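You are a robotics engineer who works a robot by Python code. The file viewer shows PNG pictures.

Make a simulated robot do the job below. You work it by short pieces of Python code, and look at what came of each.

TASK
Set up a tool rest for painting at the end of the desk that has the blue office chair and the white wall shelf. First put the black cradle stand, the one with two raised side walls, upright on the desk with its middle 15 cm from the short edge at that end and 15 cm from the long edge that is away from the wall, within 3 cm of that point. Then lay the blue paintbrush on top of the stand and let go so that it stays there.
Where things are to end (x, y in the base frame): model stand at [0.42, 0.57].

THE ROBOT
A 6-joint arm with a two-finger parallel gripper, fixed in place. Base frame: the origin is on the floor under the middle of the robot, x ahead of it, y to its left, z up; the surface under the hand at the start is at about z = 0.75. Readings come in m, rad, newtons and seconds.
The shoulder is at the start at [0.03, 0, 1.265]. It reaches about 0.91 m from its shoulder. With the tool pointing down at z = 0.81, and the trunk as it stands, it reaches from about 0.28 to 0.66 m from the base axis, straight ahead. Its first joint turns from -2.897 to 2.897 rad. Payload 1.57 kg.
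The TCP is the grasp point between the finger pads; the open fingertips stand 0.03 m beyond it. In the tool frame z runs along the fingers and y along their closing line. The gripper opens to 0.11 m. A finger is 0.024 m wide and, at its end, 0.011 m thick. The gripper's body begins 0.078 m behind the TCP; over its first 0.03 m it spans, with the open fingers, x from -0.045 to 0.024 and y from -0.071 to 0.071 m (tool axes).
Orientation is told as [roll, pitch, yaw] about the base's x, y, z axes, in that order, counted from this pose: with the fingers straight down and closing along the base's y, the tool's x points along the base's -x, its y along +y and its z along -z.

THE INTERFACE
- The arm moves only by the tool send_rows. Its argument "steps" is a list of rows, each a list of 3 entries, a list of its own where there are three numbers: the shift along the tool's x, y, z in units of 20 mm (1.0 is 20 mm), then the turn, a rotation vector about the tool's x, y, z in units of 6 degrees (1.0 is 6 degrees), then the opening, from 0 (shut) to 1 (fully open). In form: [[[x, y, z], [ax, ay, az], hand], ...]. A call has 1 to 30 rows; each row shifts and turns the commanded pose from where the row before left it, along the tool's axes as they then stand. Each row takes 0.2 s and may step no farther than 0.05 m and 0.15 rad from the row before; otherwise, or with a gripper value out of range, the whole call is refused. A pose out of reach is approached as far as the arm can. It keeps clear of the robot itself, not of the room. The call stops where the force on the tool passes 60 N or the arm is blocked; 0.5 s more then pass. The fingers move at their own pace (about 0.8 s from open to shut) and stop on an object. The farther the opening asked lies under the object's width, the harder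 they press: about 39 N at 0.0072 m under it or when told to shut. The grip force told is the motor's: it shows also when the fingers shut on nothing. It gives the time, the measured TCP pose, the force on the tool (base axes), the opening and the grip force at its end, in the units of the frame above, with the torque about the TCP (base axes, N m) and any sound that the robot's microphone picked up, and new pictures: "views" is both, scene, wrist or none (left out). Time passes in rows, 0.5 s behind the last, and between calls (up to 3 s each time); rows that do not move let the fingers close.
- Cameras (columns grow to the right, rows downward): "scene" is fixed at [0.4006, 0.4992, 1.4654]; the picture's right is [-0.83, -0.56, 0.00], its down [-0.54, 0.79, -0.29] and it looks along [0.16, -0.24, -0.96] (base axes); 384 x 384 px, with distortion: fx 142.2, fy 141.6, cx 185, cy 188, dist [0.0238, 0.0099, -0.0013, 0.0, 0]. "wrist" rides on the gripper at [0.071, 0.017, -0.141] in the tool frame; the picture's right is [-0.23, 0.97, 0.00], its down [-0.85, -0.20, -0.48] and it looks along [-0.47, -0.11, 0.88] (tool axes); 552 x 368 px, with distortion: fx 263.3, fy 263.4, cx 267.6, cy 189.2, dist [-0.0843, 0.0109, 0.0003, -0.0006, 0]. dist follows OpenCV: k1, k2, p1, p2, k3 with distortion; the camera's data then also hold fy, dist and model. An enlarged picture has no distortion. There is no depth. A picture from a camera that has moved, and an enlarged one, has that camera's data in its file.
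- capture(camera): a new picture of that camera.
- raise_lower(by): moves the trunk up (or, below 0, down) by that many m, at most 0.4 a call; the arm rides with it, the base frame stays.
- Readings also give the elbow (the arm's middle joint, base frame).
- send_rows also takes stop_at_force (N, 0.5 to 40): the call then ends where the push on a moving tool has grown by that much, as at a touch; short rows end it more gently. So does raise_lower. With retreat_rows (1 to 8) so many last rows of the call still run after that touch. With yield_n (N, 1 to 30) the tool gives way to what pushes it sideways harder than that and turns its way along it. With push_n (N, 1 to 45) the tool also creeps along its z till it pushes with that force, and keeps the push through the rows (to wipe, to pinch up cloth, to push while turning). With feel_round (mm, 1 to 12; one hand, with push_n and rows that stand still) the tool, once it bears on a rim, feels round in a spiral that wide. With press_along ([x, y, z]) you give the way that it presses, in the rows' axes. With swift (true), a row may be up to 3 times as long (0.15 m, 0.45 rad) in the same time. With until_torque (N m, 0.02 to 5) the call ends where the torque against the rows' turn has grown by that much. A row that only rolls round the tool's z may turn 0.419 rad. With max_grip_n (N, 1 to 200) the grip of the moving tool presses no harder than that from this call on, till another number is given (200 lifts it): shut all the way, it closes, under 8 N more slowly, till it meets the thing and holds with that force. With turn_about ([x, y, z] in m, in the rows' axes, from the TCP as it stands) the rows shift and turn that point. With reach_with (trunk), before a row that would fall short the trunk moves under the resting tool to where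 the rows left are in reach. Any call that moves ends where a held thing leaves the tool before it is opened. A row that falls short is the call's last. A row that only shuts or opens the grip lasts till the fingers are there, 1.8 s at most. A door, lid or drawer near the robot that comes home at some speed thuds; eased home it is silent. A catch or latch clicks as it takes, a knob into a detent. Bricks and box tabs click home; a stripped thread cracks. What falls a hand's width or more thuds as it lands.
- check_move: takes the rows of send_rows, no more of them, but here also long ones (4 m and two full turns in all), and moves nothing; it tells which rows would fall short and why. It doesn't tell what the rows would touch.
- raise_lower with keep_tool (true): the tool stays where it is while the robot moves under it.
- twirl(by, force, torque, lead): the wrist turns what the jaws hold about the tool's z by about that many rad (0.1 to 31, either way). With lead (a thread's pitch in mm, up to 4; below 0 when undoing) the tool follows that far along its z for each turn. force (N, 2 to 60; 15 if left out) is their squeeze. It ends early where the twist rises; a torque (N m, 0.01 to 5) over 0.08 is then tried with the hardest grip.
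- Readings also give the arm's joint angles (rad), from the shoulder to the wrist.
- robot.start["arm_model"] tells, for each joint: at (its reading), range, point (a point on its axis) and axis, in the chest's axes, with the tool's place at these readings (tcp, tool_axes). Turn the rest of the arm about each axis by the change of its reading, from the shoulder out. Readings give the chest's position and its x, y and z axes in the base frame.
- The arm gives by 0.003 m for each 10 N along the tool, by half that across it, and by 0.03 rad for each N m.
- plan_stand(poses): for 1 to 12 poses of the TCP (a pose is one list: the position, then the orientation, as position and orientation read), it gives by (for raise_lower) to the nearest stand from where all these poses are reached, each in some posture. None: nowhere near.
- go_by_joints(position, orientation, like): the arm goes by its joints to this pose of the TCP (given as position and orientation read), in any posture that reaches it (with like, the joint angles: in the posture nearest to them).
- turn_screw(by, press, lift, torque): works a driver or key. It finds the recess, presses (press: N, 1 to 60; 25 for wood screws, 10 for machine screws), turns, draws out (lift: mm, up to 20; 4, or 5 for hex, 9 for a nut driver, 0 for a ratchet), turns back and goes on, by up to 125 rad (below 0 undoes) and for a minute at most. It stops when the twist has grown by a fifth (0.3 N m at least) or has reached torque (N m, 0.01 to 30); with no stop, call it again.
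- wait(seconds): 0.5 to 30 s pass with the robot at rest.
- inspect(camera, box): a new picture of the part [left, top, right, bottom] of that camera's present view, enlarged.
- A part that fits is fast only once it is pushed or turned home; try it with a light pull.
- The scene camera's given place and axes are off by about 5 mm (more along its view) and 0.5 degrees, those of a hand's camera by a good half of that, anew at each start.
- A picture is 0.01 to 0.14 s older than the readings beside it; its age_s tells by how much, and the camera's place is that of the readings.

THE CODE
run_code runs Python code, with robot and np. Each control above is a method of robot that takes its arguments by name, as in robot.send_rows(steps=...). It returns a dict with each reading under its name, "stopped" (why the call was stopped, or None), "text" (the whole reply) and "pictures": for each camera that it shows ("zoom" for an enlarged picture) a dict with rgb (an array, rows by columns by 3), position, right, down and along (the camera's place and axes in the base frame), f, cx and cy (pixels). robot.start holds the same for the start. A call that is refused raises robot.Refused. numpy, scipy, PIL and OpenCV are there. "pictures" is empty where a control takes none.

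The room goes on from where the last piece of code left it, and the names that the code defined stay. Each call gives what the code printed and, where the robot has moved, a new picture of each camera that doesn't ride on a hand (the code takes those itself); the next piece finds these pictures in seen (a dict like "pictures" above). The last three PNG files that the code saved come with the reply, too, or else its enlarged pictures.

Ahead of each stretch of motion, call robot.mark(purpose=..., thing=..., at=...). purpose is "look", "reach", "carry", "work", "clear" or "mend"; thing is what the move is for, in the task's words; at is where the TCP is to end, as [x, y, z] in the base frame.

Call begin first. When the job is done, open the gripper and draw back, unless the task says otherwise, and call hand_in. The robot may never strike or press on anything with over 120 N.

Request:
begin()

```text
The code runs in /workdir/runs/start0.
t: 0.0
position: [0.5396, 0.0564, 1.0251]
orientation: [0.0, 0.001, 0.0]
contact_force: [0.3, 0.8, 0.1]
moment: [0.01, -0.03, 0.01]
opening: 0.1099
grasp_force: 0.1
joint angles: [-0.112, 0.801, 0.0, 1.6, -0.225, 0.862, -0.113]
elbow: [0.2998, 0.0286, 1.4751]
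trunk travel left (down, up): [-0.258, 0.332]
chest position: [0.0005, -0.0002, 1.264]
chest axes: [[1.0, -0.0002, 0.0], [0.0002, 1.0, 0.0], [0.0, 0.0, 1.0]]
at 0 s; pictures: scene
```

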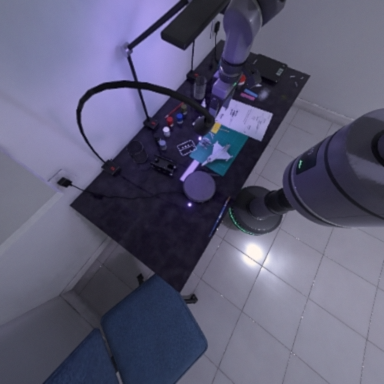

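```python
from PIL import Image
import cv2
print(robot.start.keys())
print(robot.start['arm_model'])
p=robot.start['pictures']['scene']
print({k:v for k,v in p.items() if k!='rgb'})
def save(rgb,name,gamma=0.6,scale=1):
    im=(255*(rgb/255.)**gamma).astype(np.uint8)
    if scale!=1: im=cv2.resize(im,None,fx=scale,fy=scale,interpolation=cv2.INTER_CUBIC)
    Image.fromarray(im).save(name)
z1=robot.inspect(camera='scene',box=[60,40,320,300])['pictures']['zoom']
print(z1['rgb'].shape,{k:v for k,v in z1.items() if k!='rgb'})
save(z1['rgb'],'a.png',scale=2)
z2=robot.inspect(camera='scene',box=[135,115,225,205])['pictures']['zoom']
save(z2['rgb'],'b.png',scale=2)
w=robot.capture(camera='wrist')['pictures']['wrist']
print({k:v for k,v in w.items() if k!='rgb'})
save(w['rgb'],'c.png',scale=2)
```

```text
dict_keys(['stopped', 'text', 't', 'position', 'orientation', 'contact_force', 'moment', 'opening', 'grasp_force', 'joint angles', 'elbow', 'trunk travel left (down, up)', 'chest position', 'chest axes', 'pictures', 'arm_model'])
{'at': [-0.11222, 0.80111, 0.0, 1.60047, -0.22585, 0.86167, -0.11345], 'range': [[-2.86234, 2.86234], [-1.46608, 2.05949], [0.0, 0.0], [0.03491, 2.56563], [-2.86234, 2.86234], [-2.86234, 2.86234], [-3.00197, 3.00197]], 'point': [[0.03, 0.0, -0.1619], [0.03, 0.0, 0.0], [0.1035, 0.0083, 0.0716], [0.3002, 0.0305, 0.2126], [0.3949, 0.0411, 0.1624], [0.5392, 0.0574, 0.0033], [0.5392, 0.0574, -0.0667]], 'axis': [[0.0, 0.0, -1.0], [-0.112, 0.9937, 0.0], [0.0, 0.0, 0.0], [-0.112, 0.9937, 0.0], [0.6701, 0.0755, -0.7385], [0.0983, 0.8604, -0.5001], [0.0, 0.0, -1.0]], 'slides': [False, False, False, False, False, False, False], 'tcp': [0.5392, 0.0574, -0.2397], 'tool_axes': [[-1.0, 0.0002, 0.0], [0.0002, 1.0, 0.0], [0.0, 0.0, -1.0]]}
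{'position': array([0.4006, 0.4992, 1.4654]), 'right': array([-0.8264, -0.5631,  0.    ]), 'down': array([-0.5385,  0.7903, -0.2925]), 'along': array([ 0.1647, -0.2417, -0.9563]), 'f': 142.2, 'cx': 185.0, 'cy': 188.0, 'fy': 141.6, 'dist': array([ 0.0238,  0.0099, -0.0013,  0.    ,  0.    ]), 'model': 'radial', 'age_s': 0.042}
(384, 384, 3) {'position': array([0.4006, 0.4992, 1.4654]), 'right': array([-0.8264, -0.5631,  0.    ]), 'down': array([-0.5385,  0.7903, -0.2925]), 'along': array([ 0.1647, -0.2417, -0.9563]), 'f': 215.0, 'cx': 184.9, 'cy': 216.4, 'age_s': 0.042}
{'position': array([0.4688, 0.0742, 1.1653]), 'right': array([ 0.2264,  0.9741, -0.0011]), 'down': array([ 0.8552, -0.1982,  0.4789]), 'along': array([ 0.4663, -0.1094, -0.8779]), 'f': 263.3, 'cx': 267.6, 'cy': 189.2, 'fy': 263.4, 'dist': array([-0.0843,  0.0109,  0.0003, -0.0006,  0.    ]), 'model': 'radial', 'age_s': 0.03}
at 0 s; pictures: a.png, b.png, c.png
```

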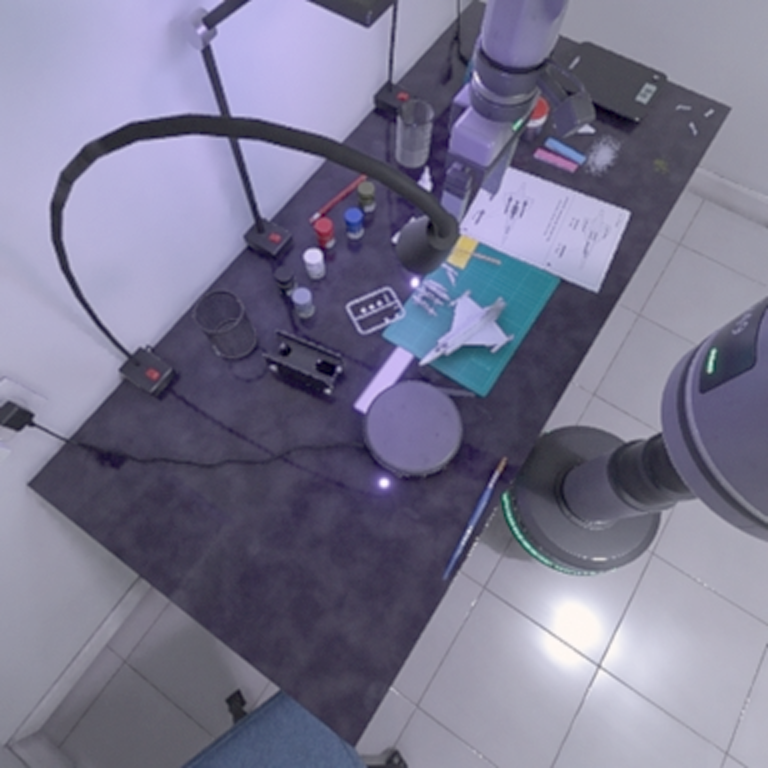

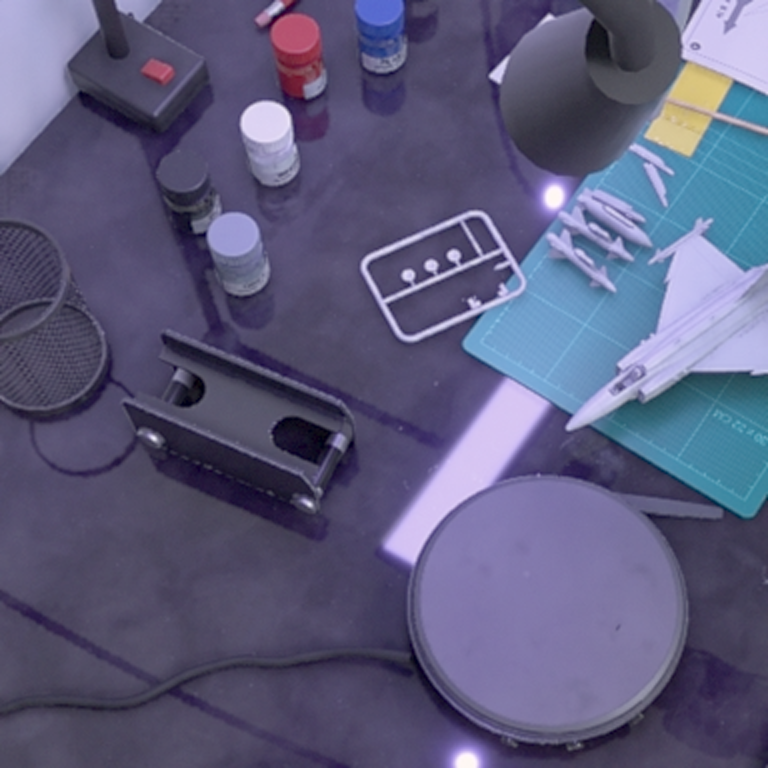

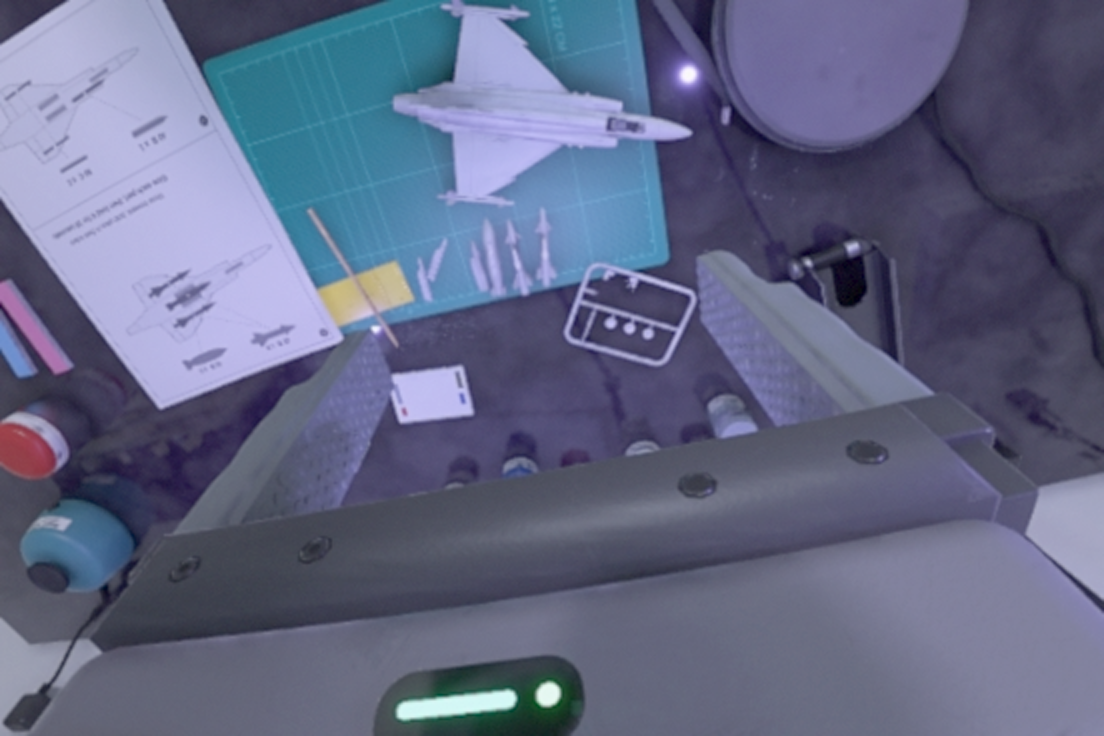

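```python
def ray(p,u,v):
    fy=p.get('fy',p['f'])
    if 'dist' in p:
        K=np.array([[p['f'],0,p['cx']],[0,fy,p['cy']],[0,0,1.]])
        x,y=cv2.undistortPoints(np.array([[[u,v]]],float),K,np.array(p['dist'],float))[0,0]
    else:
        x=(u-p['cx'])/p['f'];y=(v-p['cy'])/fy
    d=x*np.array(p['right'])+y*np.array(p['down'])+np.array(p['along'])
    return np.array(p['position']),d/np.linalg.norm(d)
def hit(p,u,v,z=0.75,s=1):
    o,d=ray(p,(u+.5)/s-.5,(v+.5)/s-.5); return o+d*(z-o[2])/d[2]
def proj(p,P,s=1):
    d=np.array(P)-p['position']; z=d@p['along']; x=d@p['right']/z; y=d@p['down']/z
    if 'dist' in p:
        k1,k2,p1,p2,k3=p['dist']; r2=x*x+y*y; f=1+k1*r2+k2*r2*r2
        x,y=x*f+2*p1*x*y+p2*(r2+2*x*x), y*f+p1*(r2+2*y*y)+2*p2*x*y
    return (np.array([p['f']*x+p['cx'],p.get('fy',p['f'])*y+p['cy']])+.5)*s-.5
def tri(*obs):
    A=np.zeros((3,3));b=np.zeros(3);R=[]
    for p,u,v,s in obs:
        o,d=ray(p,(u+.5)/s-.5,(v+.5)/s-.5);M=np.eye(3)-np.outer(d,d);A+=M;b+=M@o;R.append((M,o))
    X=np.linalg.solve(A,b);return X,[round(float(np.linalg.norm(M@(X-o))),4) for M,o in R]
np.set_printoptions(precision=4,suppress=True)
for n,(u,v) in dict(cornerwall=(28,485),edge=(358,750),edge2=(275,690),far=(730,107),brush0=(445,578),brush1=(505,457),lampbase=(147,372),lampb2=(268,240),turn=(412,428),stand=(305,365)).items():
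    print(n,hit(z1,u,v,s=2))
print('corner',hit(p,180,293))
z3=robot.inspect(camera='scene',box=[140,140,190,190])['pictures']['zoom']
save(z3['rgb'],'a.png',scale=2,gamma=.5)
z4=robot.inspect(camera='scene',box=[190,188,250,248])['pictures']['zoom']
save(z4['rgb'],'b.png',scale=2)
z5=robot.inspect(camera='scene',box=[110,0,290,180])['pictures']['zoom']
save(z5['rgb'],'c.png',scale=2)
```

```text
cornerwall [0.9474 0.7168 0.75  ]
edge [0.2734 0.7168 0.75  ]
edge2 [0.4173 0.7237 0.75  ]
far [ 0.2857 -0.7794  0.75  ]
brush0 [0.292  0.4493 0.75  ]
brush1 [0.3095 0.2237 0.75  ]
lampbase [0.9252 0.4507 0.75  ]
lampb2 [0.9239 0.0976 0.75  ]
turn [0.4691 0.2694 0.75  ]
stand [0.696  0.2777 0.75  ]
corner [0.2778 0.7171 0.75  ]
at 0 s; pictures: a.png, b.png, c.png
```

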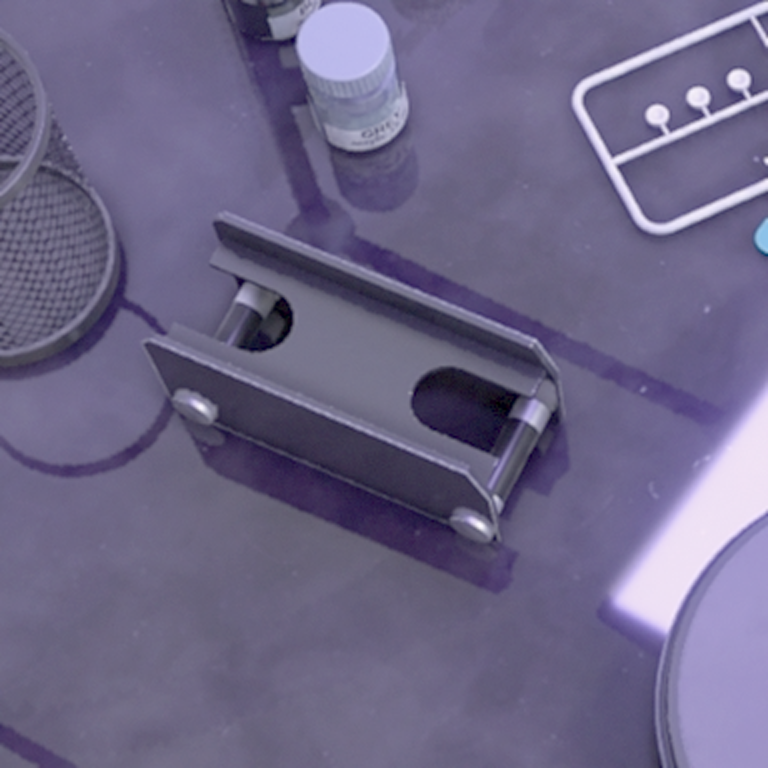

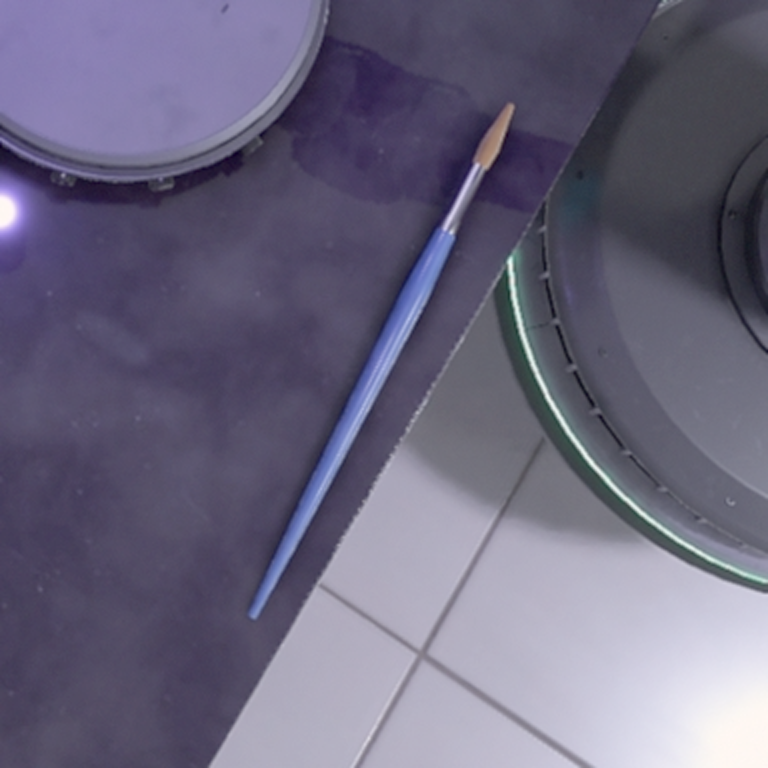

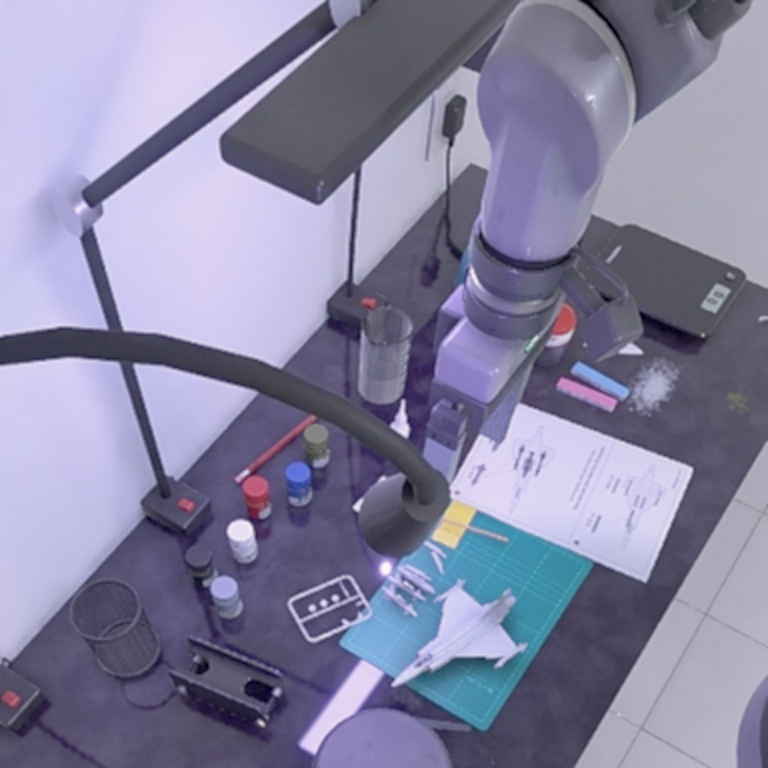

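```python
def mir(p,z=0.75):
    q=dict(p);m=np.array([1,1,-1.])
    q['position']=p['position']*m+[0,0,2*z]
    for k in('right','down','along'):q[k]=p[k]*m
    return q
print('spot1',tri((mir(z1),384,483,2),(mir(w),688,74,2)))
print('spot1 vs head',tri((mir(z1),384,483,2),(z1,418,252,2)))
print('spot2',tri((mir(z1),415,283,2),(mir(w),376,329,2)))
print('bar',tri((mir(z5),301,748,2),(z5,225,165,2)),tri((mir(z5),301,748,2),(z5,318,200,2)))
print('jet nose',tri((z2,568,429,2),(w,692,133,2)))
print('mat corner',tri((z2,463,346,2),(w,668,263,2)))
print('sprue',tri((z2,408,275,2),(w,648,333,2)),tri((z2,454,256,2),(w,610,322,2)))
zw=robot.inspect(camera='wrist',box=[370,90,490,210])['pictures']['zoom']
print(zw['rgb'].shape)
save(zw['rgb'],'a.png',scale=2,gamma=.5)
z6=robot.inspect(camera='scene',box=[60,70,230,240])['pictures']['zoom']
save(z6['rgb'],'b.png',scale=3,gamma=.5)
save(p['rgb'],'c.png',scale=3)
```

```text
spot1 (array([0.4873, 0.3001, 1.2037]), [0.0033, 0.0033])
spot1 vs head (array([0.4922, 0.3007, 1.2068]), [0.0017, 0.0017])
spot2 (array([ 0.7677, -0.2936,  1.2092]), [0.0002, 0.0002])
bar (array([0.6903, 0.1614, 1.2326]), [0.0062, 0.0062]) (array([0.6655, 0.1501, 1.2174]), [0.0201, 0.0201])
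jet nose (array([0.5147, 0.173 , 0.7794]), [0.0023, 0.0023])
mat corner (array([0.6089, 0.1499, 0.7552]), [0.0011, 0.0011])
sprue (array([0.6681, 0.1262, 0.7539]), [0.0024, 0.0024]) (array([0.6512, 0.0961, 0.753 ]), [0.0024, 0.0024])
(372, 552, 3)
at 0 s; pictures: a.png, b.png, c.png
```

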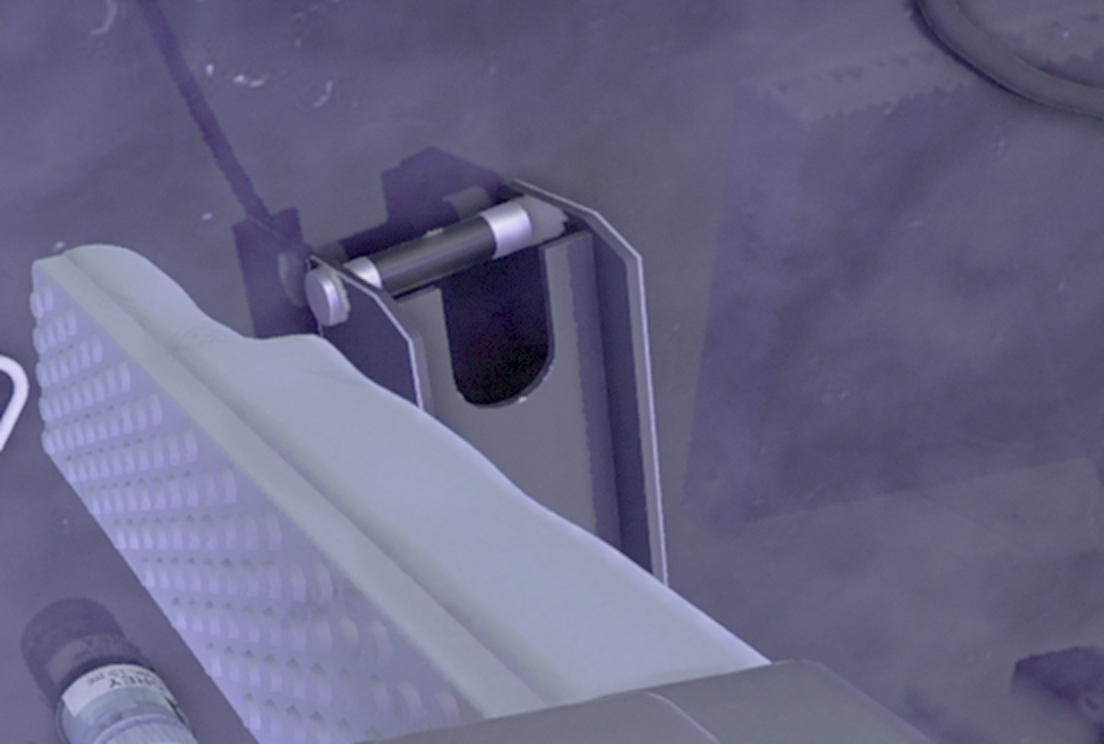

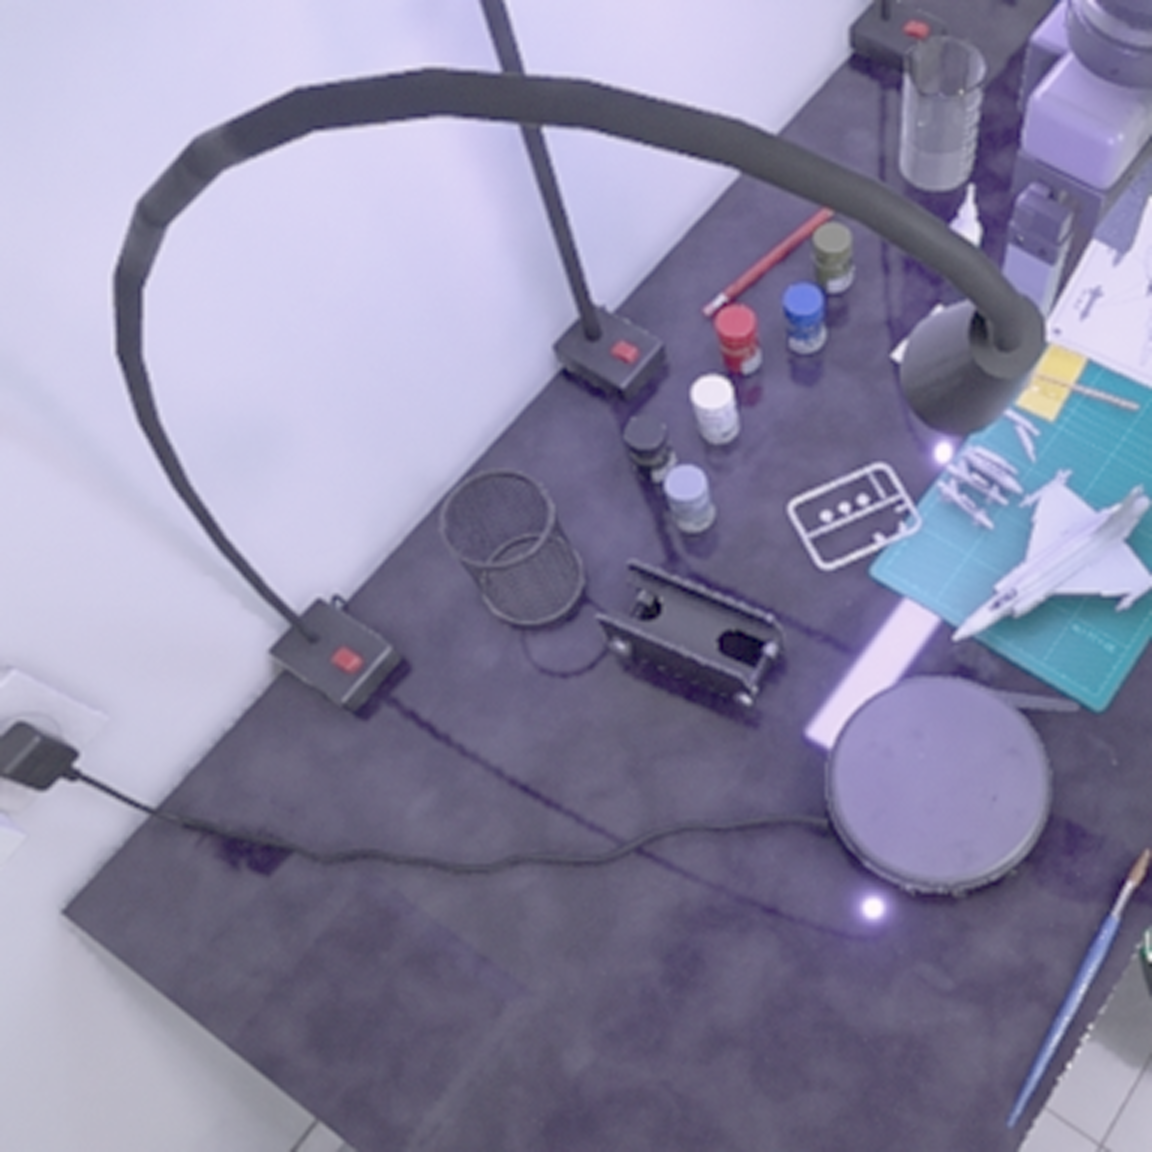

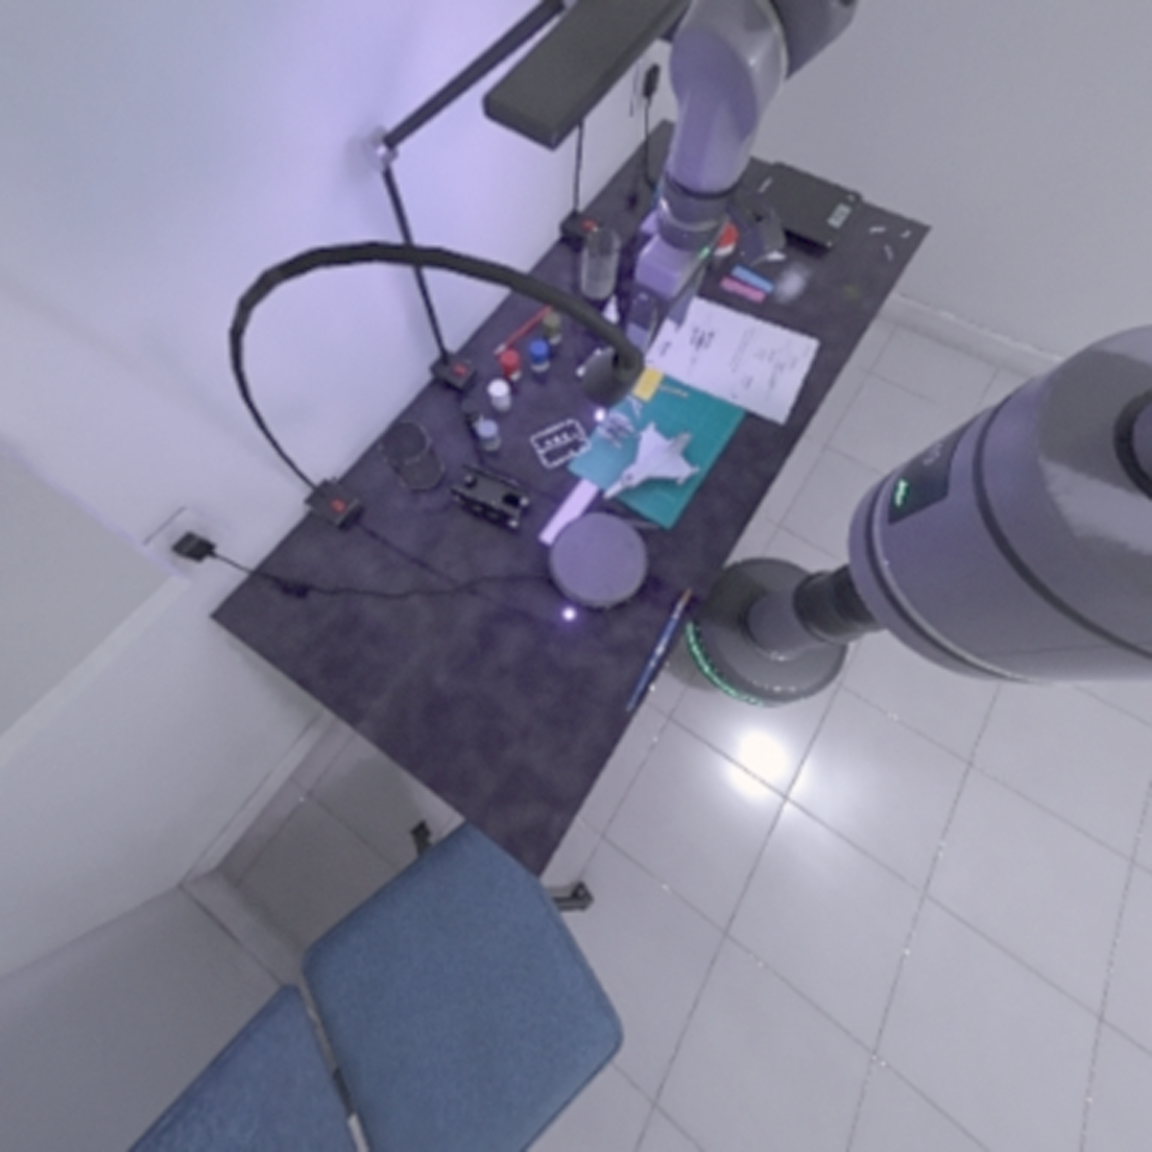

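```python
for n,a,b in [('+y top',(466,468),(638,257)),('+y mid',(493,500),(596,213)),('+y bot',(499,540),(515,182)),('-y top',(535,340),(415,338)),('-y mid',(556,372),(383,293)),('-y bot',(564,420),(312,257)),('slot',(413,398),(497,405)),('deckcorner',(545,372),(395,297)),('deckc2',(497,462),(545,247))]:
    print(n,tri((z3,*a,2),(zw,*b,2)))
for z in (0.79,0.795,0.80):
    print(z,[hit(z3,*a,z=z,s=2) for a in [(144,343),(466,468),(220,213),(535,340)]])
print('mirror', tri((z3,466,468,2),(mir(z3),498,592,2)), tri((z3,144,343,2),(mir(z3),212,472,2)))
print('bottom',hit(z3,499,540,s=2),hit(z3,180,412,s=2))
# gooseneck plane
b=hit(z6,308,637,z=0.78,s=3);print('neck base',b)
h=np.array([0.49,0.30,1.2]);n=np.cross(h-b,[0,0,1]);n/=np.linalg.norm(n)
neck=[]
for u,v in [(230,555),(170,470),(128,355),(128,280),(150,210),(210,150),(305,108),(440,92),(590,105),(740,143),(870,200),(975,270),(1015,320),(1007,345),(960,380)]:
    o,d=ray(z6,u/3,v/3);t=(b-o)@n/(d@n);neck.append(o+t*d);print(neck[-1])
for u,v in [(390,700),(520,785),(640,850),(760,905),(860,935)]:
    o,d=ray(mir(z6),u/3,v/3);t=(b-o)@n/(d@n);print('m',o+t*d)
# body radius
for u,v in [(850,540),(880,470),(950,420),(1050,370),(880,625),(980,675),(1100,682)]:
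    o,d=ray(p,u/3,v/3);t=-(o[:2]@d[:2])/(d[:2]@d[:2]);X=o+t*d;print('body',X,np.hypot(*X[:2]))
# brush
for n_,(u,v) in dict(tip=(512,104),fer0=(480,166),fer1=(447,232),thick=(410,305),end=(253,616)).items(): print(n_,hit(z4,u,v,z=0.756,s=2))
print('edge',hit(z4,660,0,s=2),hit(z4,210,767,s=2))
z7=robot.inspect(camera='scene',box=[150,0,240,90])['pictures']['zoom']
save(z7['rgb'],'a.png',scale=2,gamma=.5)
z8=robot.inspect(camera='scene',box=[148,150,180,182])['pictures']['zoom']
save(z8['rgb'],'b.png',scale=3,gamma=.5)
```

```text
+y top (array([0.6229, 0.2996, 0.8107]), [0.0025, 0.0025])
+y mid (array([0.6152, 0.2987, 0.7944]), [0.0016, 0.0016])
+y bot (array([0.6161, 0.299 , 0.7583]), [0.0018, 0.0018])
-y top (array([0.6315, 0.2492, 0.8102]), [0.0023, 0.0023])
-y mid (array([0.6245, 0.2488, 0.7943]), [0.0021, 0.0021])
-y bot (array([0.6251, 0.2479, 0.7555]), [0.0014, 0.0014])
slot (array([0.663 , 0.2815, 0.7882]), [0.0004, 0.0004])
deckcorner (array([0.6266, 0.2514, 0.7952]), [0.0028, 0.0028])
deckc2 (array([0.6215, 0.2871, 0.7948]), [0.0021, 0.0021])
0.79 [array([0.7511, 0.3172, 0.79  ]), array([0.6327, 0.2928, 0.79  ]), array([0.7605, 0.2628, 0.79  ]), array([0.6411, 0.2409, 0.79  ])]
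0.795 [array([0.7485, 0.3186, 0.795 ]), array([0.6309, 0.2943, 0.795 ]), array([0.7578, 0.2646, 0.795 ]), array([0.6394, 0.2428, 0.795 ])]
0.8 [array([0.7459, 0.3199, 0.8   ]), array([0.6292, 0.2959, 0.8   ]), array([0.7552, 0.2663, 0.8   ]), array([0.6376, 0.2447, 0.8   ])]
mirror (array([0.6264, 0.2978, 0.8073]), [0.0004, 0.0004]) (array([0.7441, 0.3206, 0.8033]), [0.0003, 0.0003])
bottom [0.6206 0.2963 0.75  ] [0.7441 0.3207 0.75  ]
neck base [0.9305 0.4525 0.78  ]
[0.9138 0.4468 0.9065]
[0.8851 0.4368 1.0079]
[0.8344 0.4193 1.1107]
[0.7967 0.4062 1.1628]
[0.7594 0.3933 1.2034]
[0.7179 0.3789 1.2352]
[0.6758 0.3644 1.2577]
[0.6317 0.3491 1.2717]
[0.5906 0.3348 1.2769]
[0.5527 0.3217 1.275 ]
[0.52   0.3104 1.2664]
[0.4915 0.3005 1.2515]
[0.4786 0.296  1.2372]
[0.4792 0.2963 1.2272]
[0.4906 0.3002 1.2086]
m [0.9198 0.4488 0.8413]
m [0.8686 0.4311 1.0475]
m [0.7765 0.3992 1.2404]
m [0.6403 0.352  1.4169]
m [0.5001 0.3035 1.4435]
body [ 0.0959 -0.0529  0.6901] 0.10953317586430318
body [ 0.1711 -0.0691  0.8568] 0.1845008238683995
body [ 0.174  -0.0693  0.9793] 0.1873169655185677
body [ 0.1589 -0.0677  1.0742] 0.1727348370468624
body [-0.0415  0.04    0.6344] 0.05766950429456429
body [-0.094   0.1238  0.8028] 0.15544531504550224
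body [-0.0984  0.1346  0.9364] 0.16669420418394879
tip [0.3085 0.2265 0.756 ]
fer0 [0.3066 0.2559 0.756 ]
fer1 [0.3044 0.2862 0.756 ]
thick [0.3021 0.3192 0.756 ]
end [0.2929 0.4513 0.756 ]
edge [0.2788 0.1513 0.75  ] [0.2777 0.5043 0.75  ]
at 0 s; pictures: a.png, b.png
```

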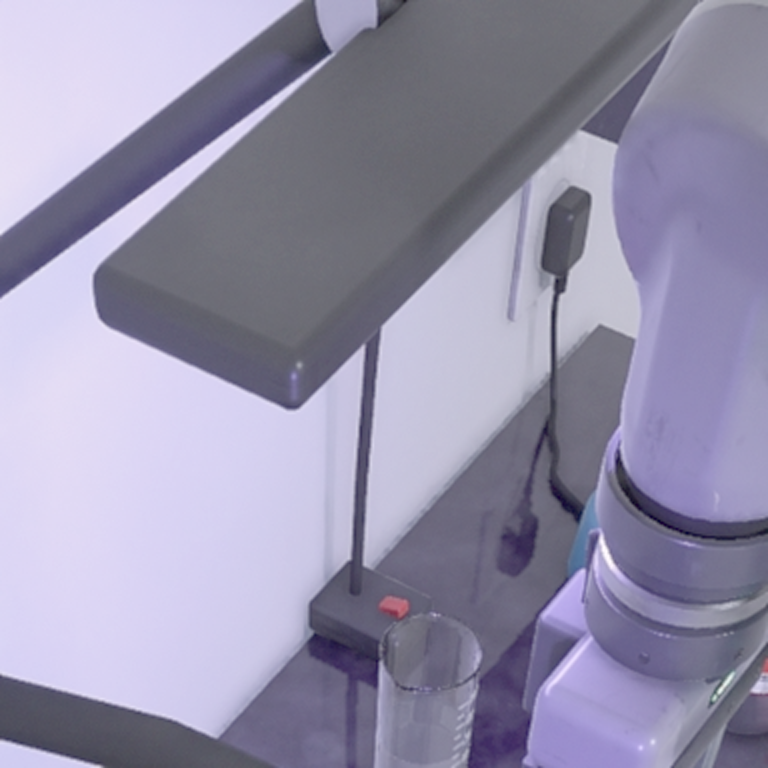

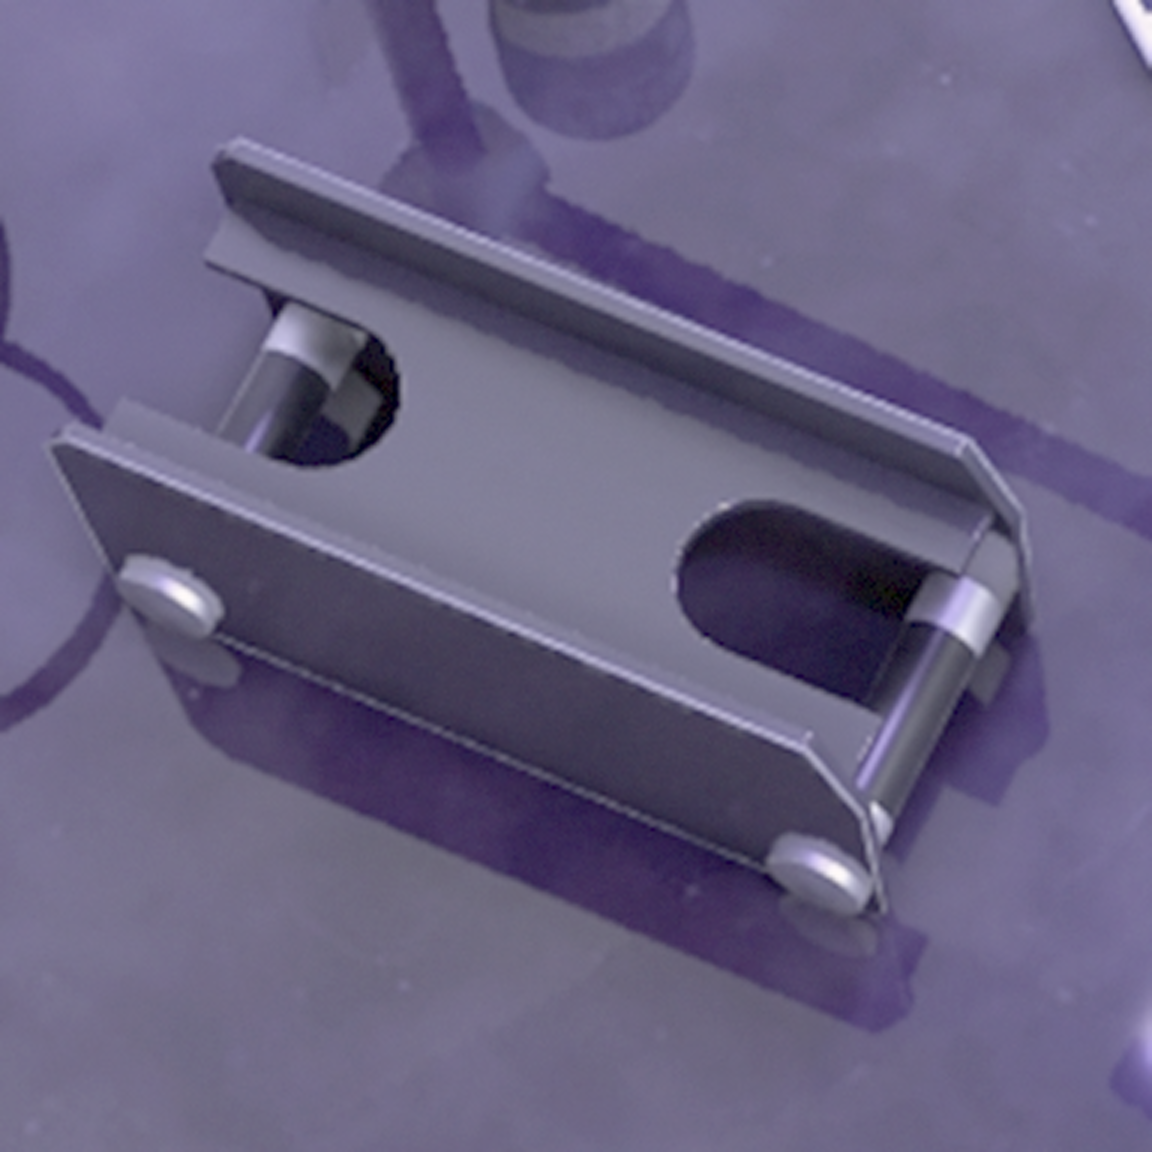

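```python
from scipy.spatial.transform import Rotation as Rot, Slerp
from scipy.optimize import least_squares
AM=robot.start['arm_model'];q0=np.array(AM['at']);PT=np.array(AM['point']);AX=np.array(AM['axis']);RG=np.array(AM['range'])
R0=np.diag([-1.,1,-1])
def Rrpy(o): return Rot.from_euler('xyz',o).as_matrix()@R0
def rpy(R): return Rot.from_matrix(R@R0.T).as_euler('xyz')
def fk(q,cz):
    R=np.eye(3);t=np.array([0.0005,-0.0002,cz]);pts=[];axs=[]
    for i in range(7):
        pts.append(R@PT[i]+t);axs.append(R@AX[i])
        if i==2: continue
        Ri=Rot.from_rotvec(AX[i]/np.linalg.norm(AX[i])*(q[i]-q0[i])).as_matrix()
        t=t+R@(PT[i]-Ri@PT[i]);R=R@Ri
    return R@np.array(AM['tcp'])+t,R@R0,np.array(pts),np.array(axs)
idx=[0,1,3,4,5,6]
def ik(P,R,cz,qs):
    def f(x):
        q=np.zeros(7);q[idx]=x;a,b,_,_=fk(q,cz)
        return np.r_[a-P,0.3*Rot.from_matrix(b@R.T).as_rotvec()]
    s=least_squares(f,np.clip(qs[idx],RG[idx,0]+1e-4,RG[idx,1]-1e-4),bounds=(RG[idx,0],RG[idx,1]))
    q=np.zeros(7);q[idx]=s.x;return q,np.linalg.norm(s.fun)
def sd(P,a,b):
    t=np.clip((P-a)@(b-a)/((b-a)@(b-a)),0,1);return np.linalg.norm(P-a-t[:,None]*(b-a),axis=1)
for zz in (1.23,1.25):print('bar',[hit(z7,*a,z=zz,s=2) for a in[(100,322),(295,408),(700,5)]])
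print('fin',tri((z5,513,593,2),(w,395,102,2)))
goose=np.array(neck+[[0.487,0.30,1.2]]);gr=np.r_[np.full(len(neck)-2,0.012),0.02,0.028,0.028]
bar=np.array([[x,y,1.235] for x in np.linspace(0.61,0.70,5) for y in np.linspace(-0.2,0.18,20)])
def clear(q,cz):
    P,R,pts,axs=fk(q,cz);W=pts[5]
    caps=[(pts[1],pts[3],0.065),(pts[3],W,0.055),(W,W-0.10*axs[5],0.055),(pts[4],W-0.10*axs[5],0.05),(W,P-0.08*R[:,2],0.05)]
    return min((sd(goose,a,b)-r-gr).min() for a,b,r in caps),min((sd(bar,a,b)-r).min() for a,b,r in caps)
d2r=np.pi/180
S=np.array([0.686,0.283,0.79]);G=np.array([0.423,0.569,0.79])
for cz in (1.11,1.06,1.02):
  for tilt in (28,35):
    for yawG in (11,40):
        q=q0.copy();out=[];errs=[]
        for s in np.linspace(0,1,11):
            P=S+(G-S)*s+[0,0,0.04];R=Rrpy([0,-tilt*d2r,(11+(yawG-11)*s)*d2r]);q,e=ik(P,R,cz,q);out.append(clear(q,cz));errs.append(e)
            if s==0:qa=q
        print(cz,tilt,yawG,np.min(out,0),round(max(errs),4),qa.round(2),q.round(2))
```

```text
bar [array([0.7011, 0.1602, 1.23  ]), array([0.6341, 0.1586, 1.23  ]), array([ 0.6339, -0.0746,  1.23  ])]
bar [array([0.6756, 0.189 , 1.25  ]), array([0.6143, 0.1875, 1.25  ]), array([ 0.6141, -0.0259,  1.25  ])]
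fin (array([ 0.4537, -0.0115,  0.7994]), [0.0041, 0.0041])
1.11 28 11 [-0.0159  0.0788] 0.0 [-0.45  1.17  0.    1.06 -0.41  0.52  0.34] [-1.1   1.21  0.    0.97 -0.81  0.85  1.08]
1.11 28 40 [-0.0094  0.0788] 0.0 [-0.45  1.17  0.    1.06 -0.41  0.52  0.34] [-1.02  1.11  0.    1.2  -0.51  0.46  0.54]
1.11 35 11 [-0.0144  0.0798] 0.0 [-0.46  1.13  0.    1.21 -0.72  0.3   0.77] [-1.13  1.19  0.    1.07 -1.04  0.78  1.36]
1.11 35 40 [-0.0132  0.0798] 0.0 [-0.46  1.13  0.    1.21 -0.72  0.3   0.77] [-1.03  1.08  0.    1.33 -0.99  0.28  1.11]
1.06 28 11 [-0.0077  0.0817] 0.0 [-0.45  1.08  0.    1.08 -0.4   0.6   0.29] [-1.1   1.12  0.    0.99 -0.79  0.92  1.01]
1.06 28 40 [0.0005 0.0817] 0.0 [-0.45  1.08  0.    1.08 -0.4   0.6   0.29] [-1.02  1.01  0.    1.22 -0.47  0.54  0.45]
1.06 35 11 [-0.0067  0.0859] 0.0 [-0.46  1.03  0.    1.24 -0.6   0.36  0.62] [-1.13  1.09  0.    1.1  -1.    0.83  1.27]
1.06 35 40 [-0.0003  0.0859] 0.0 [-0.46  1.03  0.    1.24 -0.6   0.36  0.62] [-1.03  0.98  0.    1.36 -0.8   0.34  0.89]
1.02 28 11 [-0.0016  0.0842] 0.0 [-0.45  1.01  0.    1.08 -0.39  0.68  0.24] [-1.1   1.06  0.    0.99 -0.78  0.99  0.94]
1.02 28 40 [0.0086 0.0842] 0.0 [-0.45  1.01  0.    1.08 -0.39  0.68  0.24] [-1.02  0.94  0.    1.22 -0.46  0.61  0.39]
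1.02 35 11 [0.0017 0.0913] 0.0 [-0.46  0.96  0.    1.25 -0.54  0.43  0.51] [-1.13  1.03  0.    1.11 -0.97  0.89  1.19]
1.02 35 40 [0.0102 0.0913] 0.0 [-0.46  0.96  0.    1.25 -0.54  0.43  0.51] [-1.03  0.9   0.    1.37 -0.69  0.4   0.74]
at 0 s; pictures: none, as the robot has not moved
```

```python
z9=robot.inspect(camera='scene',box=[185,0,305,120])['pictures']['zoom']
im=cv2.resize((255*(z9['rgb']/255.)**.55).astype(np.uint8),None,fx=3,fy=3,interpolation=cv2.INTER_CUBIC)
Image.fromarray(im).save('b.png')
P,R,pts,axs=fk(q0,1.264);W=pts[5]
def ln(im,p,a,b,c,s): cv2.line(im,tuple(int(v) for v in proj(p,a,s)),tuple(int(v) for v in proj(p,b,s)),c,1,cv2.LINE_AA)
def dot(im,p,a,c,s,r=4): cv2.circle(im,tuple(int(round(v)) for v in proj(p,a,s)),r,c,1,cv2.LINE_AA)
ln(im,z9,P,W,(255,0,0),3);ln(im,z9,pts[3],W,(0,255,0),3);ln(im,z9,W-0.15*axs[5],W+0.05*axs[5],(255,255,0),3)
for t in np.arange(-0.05,0.151,0.05):dot(im,z9,W-t*axs[5],(255,255,0),3)
for a in (P,W,pts[6],pts[4],w['position']):dot(im,z9,a,(255,0,0),3)
for r in (0.04,0.05):
    dep=(W-z9['position'])@z9['along'];
    for a in np.linspace(0,2*np.pi,40):
        d=W-z9['position'];d/=np.linalg.norm(d);e1=np.cross(d,[0,0,1]);e1/=np.linalg.norm(e1);e2=np.cross(d,e1)
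        dot(im,z9,W+r*(np.cos(a)*e1+np.sin(a)*e2),(0,255,255),3,1)
Image.fromarray(im).save('a.png')
```

```text
at 0 s; pictures: b.png, a.png
```

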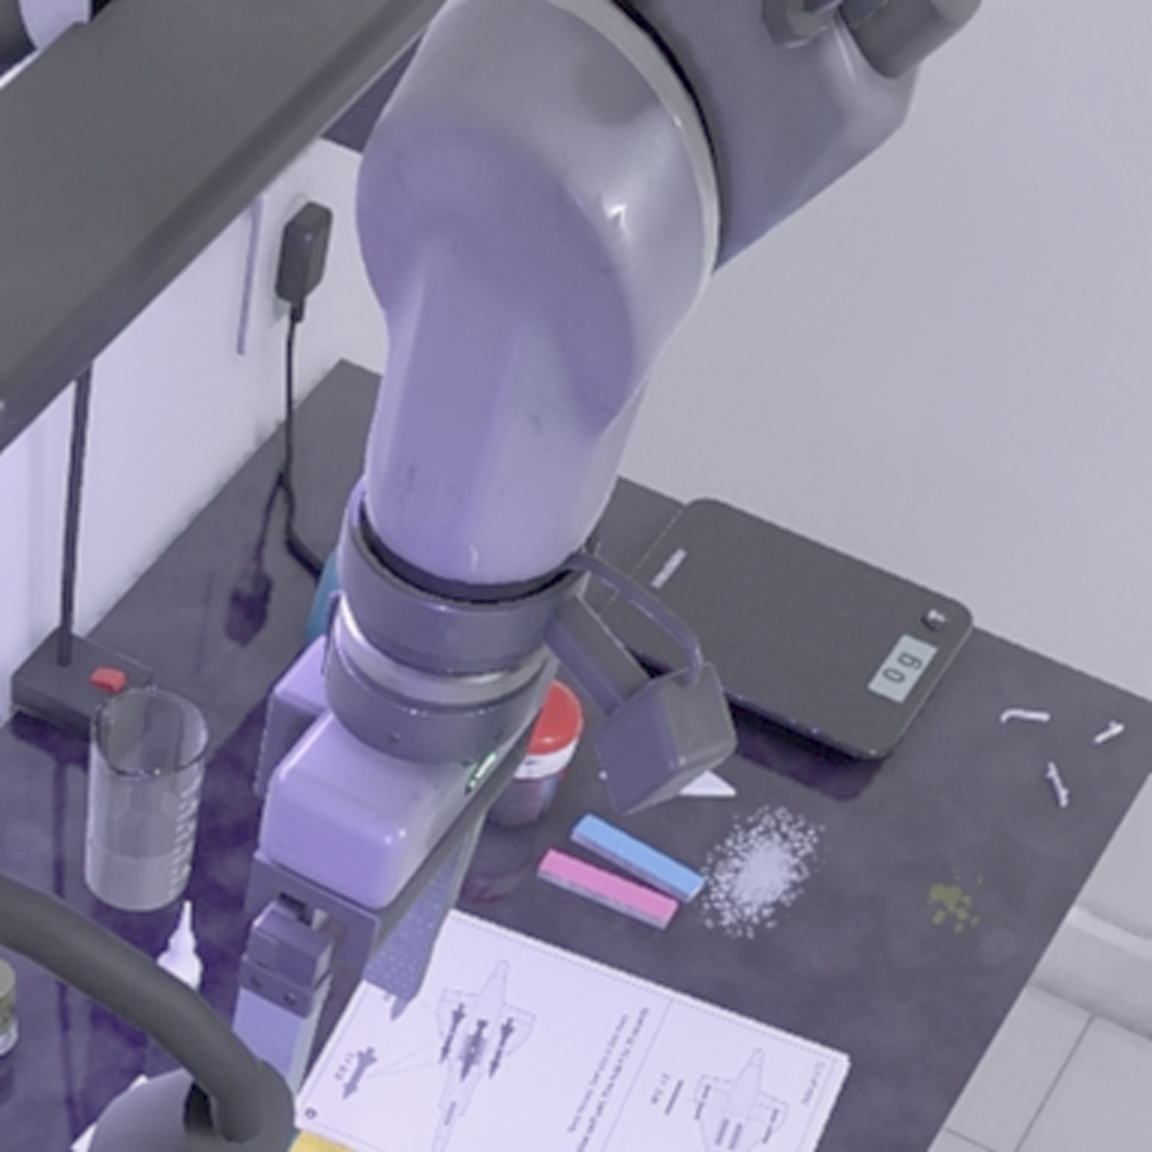

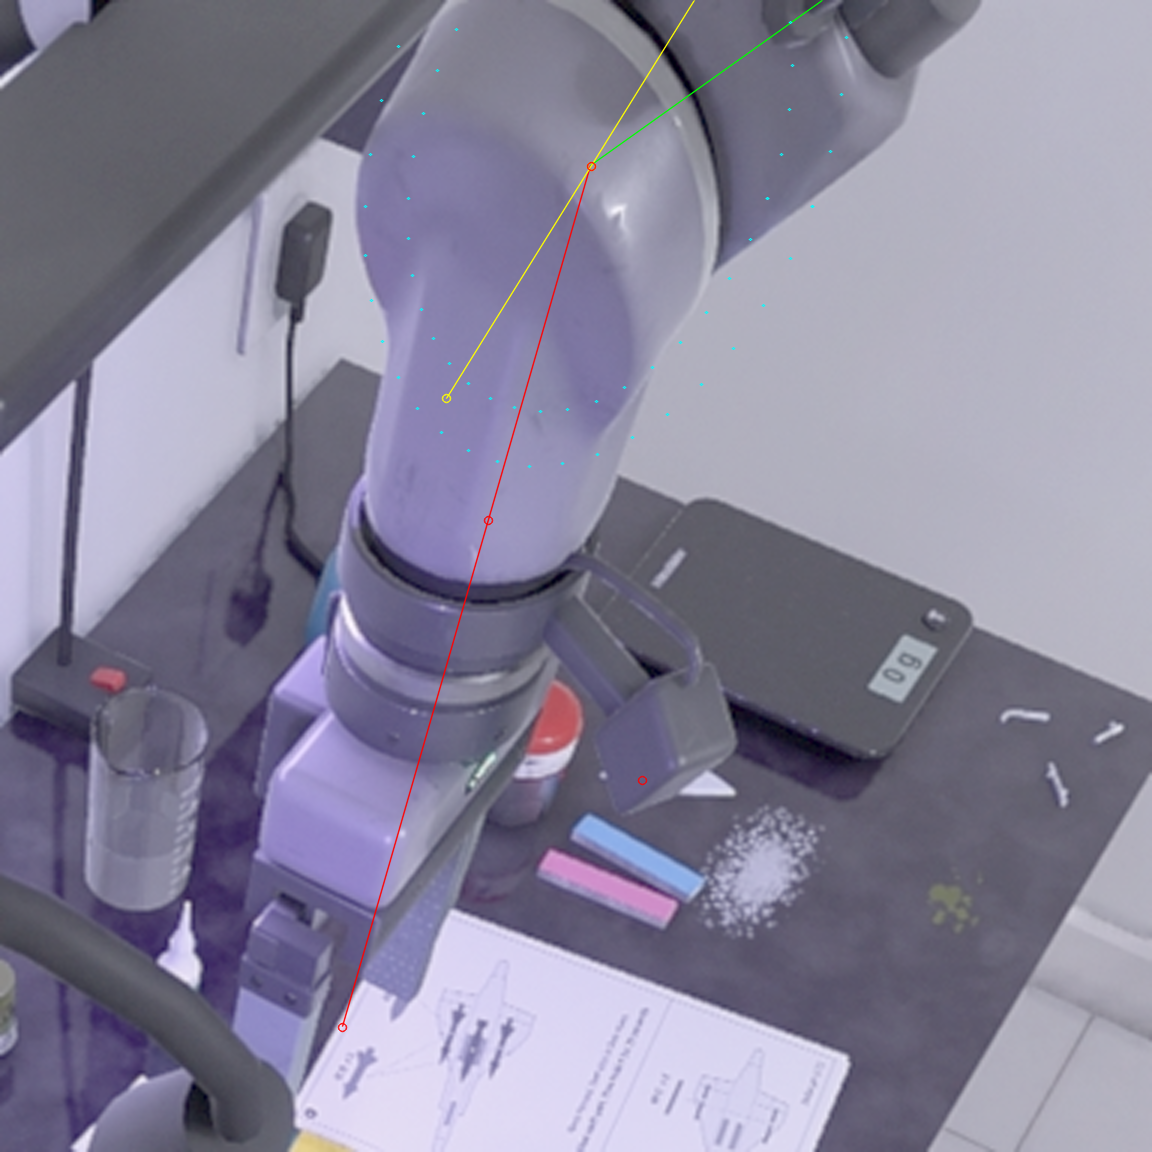

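```python
def clear(q,cz):
    P,R,pts,axs=fk(q,cz);W=pts[5]
    caps=[(pts[1],pts[3],0.07),(pts[3],W,0.06),(W,W-0.05*axs[5],0.055),(pts[4],W-0.05*axs[5],0.055),(W,P-0.08*R[:,2],0.05)]
    return min((sd(goose,a,b)-r-gr).min() for a,b,r in caps),min((sd(bar,a,b)-r).min() for a,b,r in caps)
for cz in (1.11,1.07,1.03):
  for tilt in (28,33,38):
    for yawG in (11,40):
        q=q0.copy();out=[];errs=[];qs=[]
        for s in np.linspace(0,1,15):
            P=S+(G-S)*s+[0,0,0.03];R=Rrpy([0,-tilt*d2r,(11+(yawG-11)*s)*d2r]);q,e=ik(P,R,cz,q);out.append(clear(q,cz));errs.append(e);qs.append(q)
        qs=np.array(qs)
        print(cz,tilt,yawG,np.min(out,0),round(max(errs),4),'q6min',qs[:,5].min().round(2),'q5',qs[:,4].min().round(2),qs[:,4].max().round(2))
print('turntable',tri((z2,620,627,2),(w,850,-40,2)))
for zz in (0.77,0.78,0.79):
    print(zz,[hit(z2,*a,z=zz,s=2)[:2] for a in[(412,603),(682,603),(547,478),(547,730)]],[hit(w,*a,z=zz,s=2)[:2] for a in[(728,50),(825,147),(965,30)]])
```

```text
1.11 28 11 [0.0029 0.1058] 0.0 q6min 0.48 q5 -0.81 -0.41
1.11 28 40 [0.0062 0.1058] 0.0 q6min 0.37 q5 -0.55 -0.41
1.11 33 11 [0.0082 0.114 ] 0.0 q6min 0.34 q5 -1.05 -0.6
1.11 33 40 [0.0112 0.114 ] 0.0 q6min 0.24 q5 -0.96 -0.6
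1.11 38 11 [0.0158 0.1237] 0.0 q6min 0.22 q5 -1.43 -1.09
1.11 38 40 [0.0164 0.1237] 0.0 q6min 0.2 q5 -1.72 -1.09
1.07 28 11 [0.0101 0.1104] 0.0 q6min 0.53 q5 -0.8 -0.4
1.07 28 40 [0.0139 0.1104] 0.0 q6min 0.43 q5 -0.5 -0.4
1.07 33 11 [0.0163 0.1192] 0.0 q6min 0.39 q5 -0.98 -0.54
1.07 33 40 [0.0198 0.1192] 0.0 q6min 0.29 q5 -0.79 -0.54
1.07 38 11 [0.0227 0.1282] 0.0 q6min 0.26 q5 -1.29 -0.9
1.07 38 40 [0.0244 0.1282] 0.0 q6min 0.22 q5 -1.43 -0.9
1.03 28 11 [0.018  0.1154] 0.0 q6min 0.6 q5 -0.78 -0.39
1.03 28 40 [0.0221 0.1154] 0.0 q6min 0.5 q5 -0.47 -0.39
1.03 33 11 [0.0251 0.1248] 0.0 q6min 0.45 q5 -0.92 -0.49
1.03 33 40 [0.029  0.1248] 0.0 q6min 0.35 q5 -0.67 -0.49
1.03 38 11 [0.0312 0.1341] 0.0 q6min 0.31 q5 -1.16 -0.75
1.03 38 40 [0.0347 0.1341] 0.0 q6min 0.25 q5 -1.13 -0.75
turntable (array([0.4273, 0.2715, 0.7988]), [0.0048, 0.0048])
0.77 [array([0.5346, 0.3185]), array([0.4006, 0.2271]), array([0.5115, 0.2041]), array([0.4257, 0.3383])] [array([0.4666, 0.2047]), array([0.5417, 0.269 ]), array([0.4829, 0.3682])]
0.78 [array([0.5327, 0.3211]), array([0.4006, 0.231 ]), array([0.5099, 0.2084]), array([0.4253, 0.3406])] [array([0.4667, 0.2014]), array([0.5399, 0.2641]), array([0.4826, 0.3608])]
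0.79 [array([0.5307, 0.3237]), array([0.4006, 0.235 ]), array([0.5083, 0.2126]), array([0.425 , 0.3429])] [array([0.4667, 0.1981]), array([0.538 , 0.2592]), array([0.4822, 0.3533])]
at 0 s; pictures: none, as the robot has not moved
```

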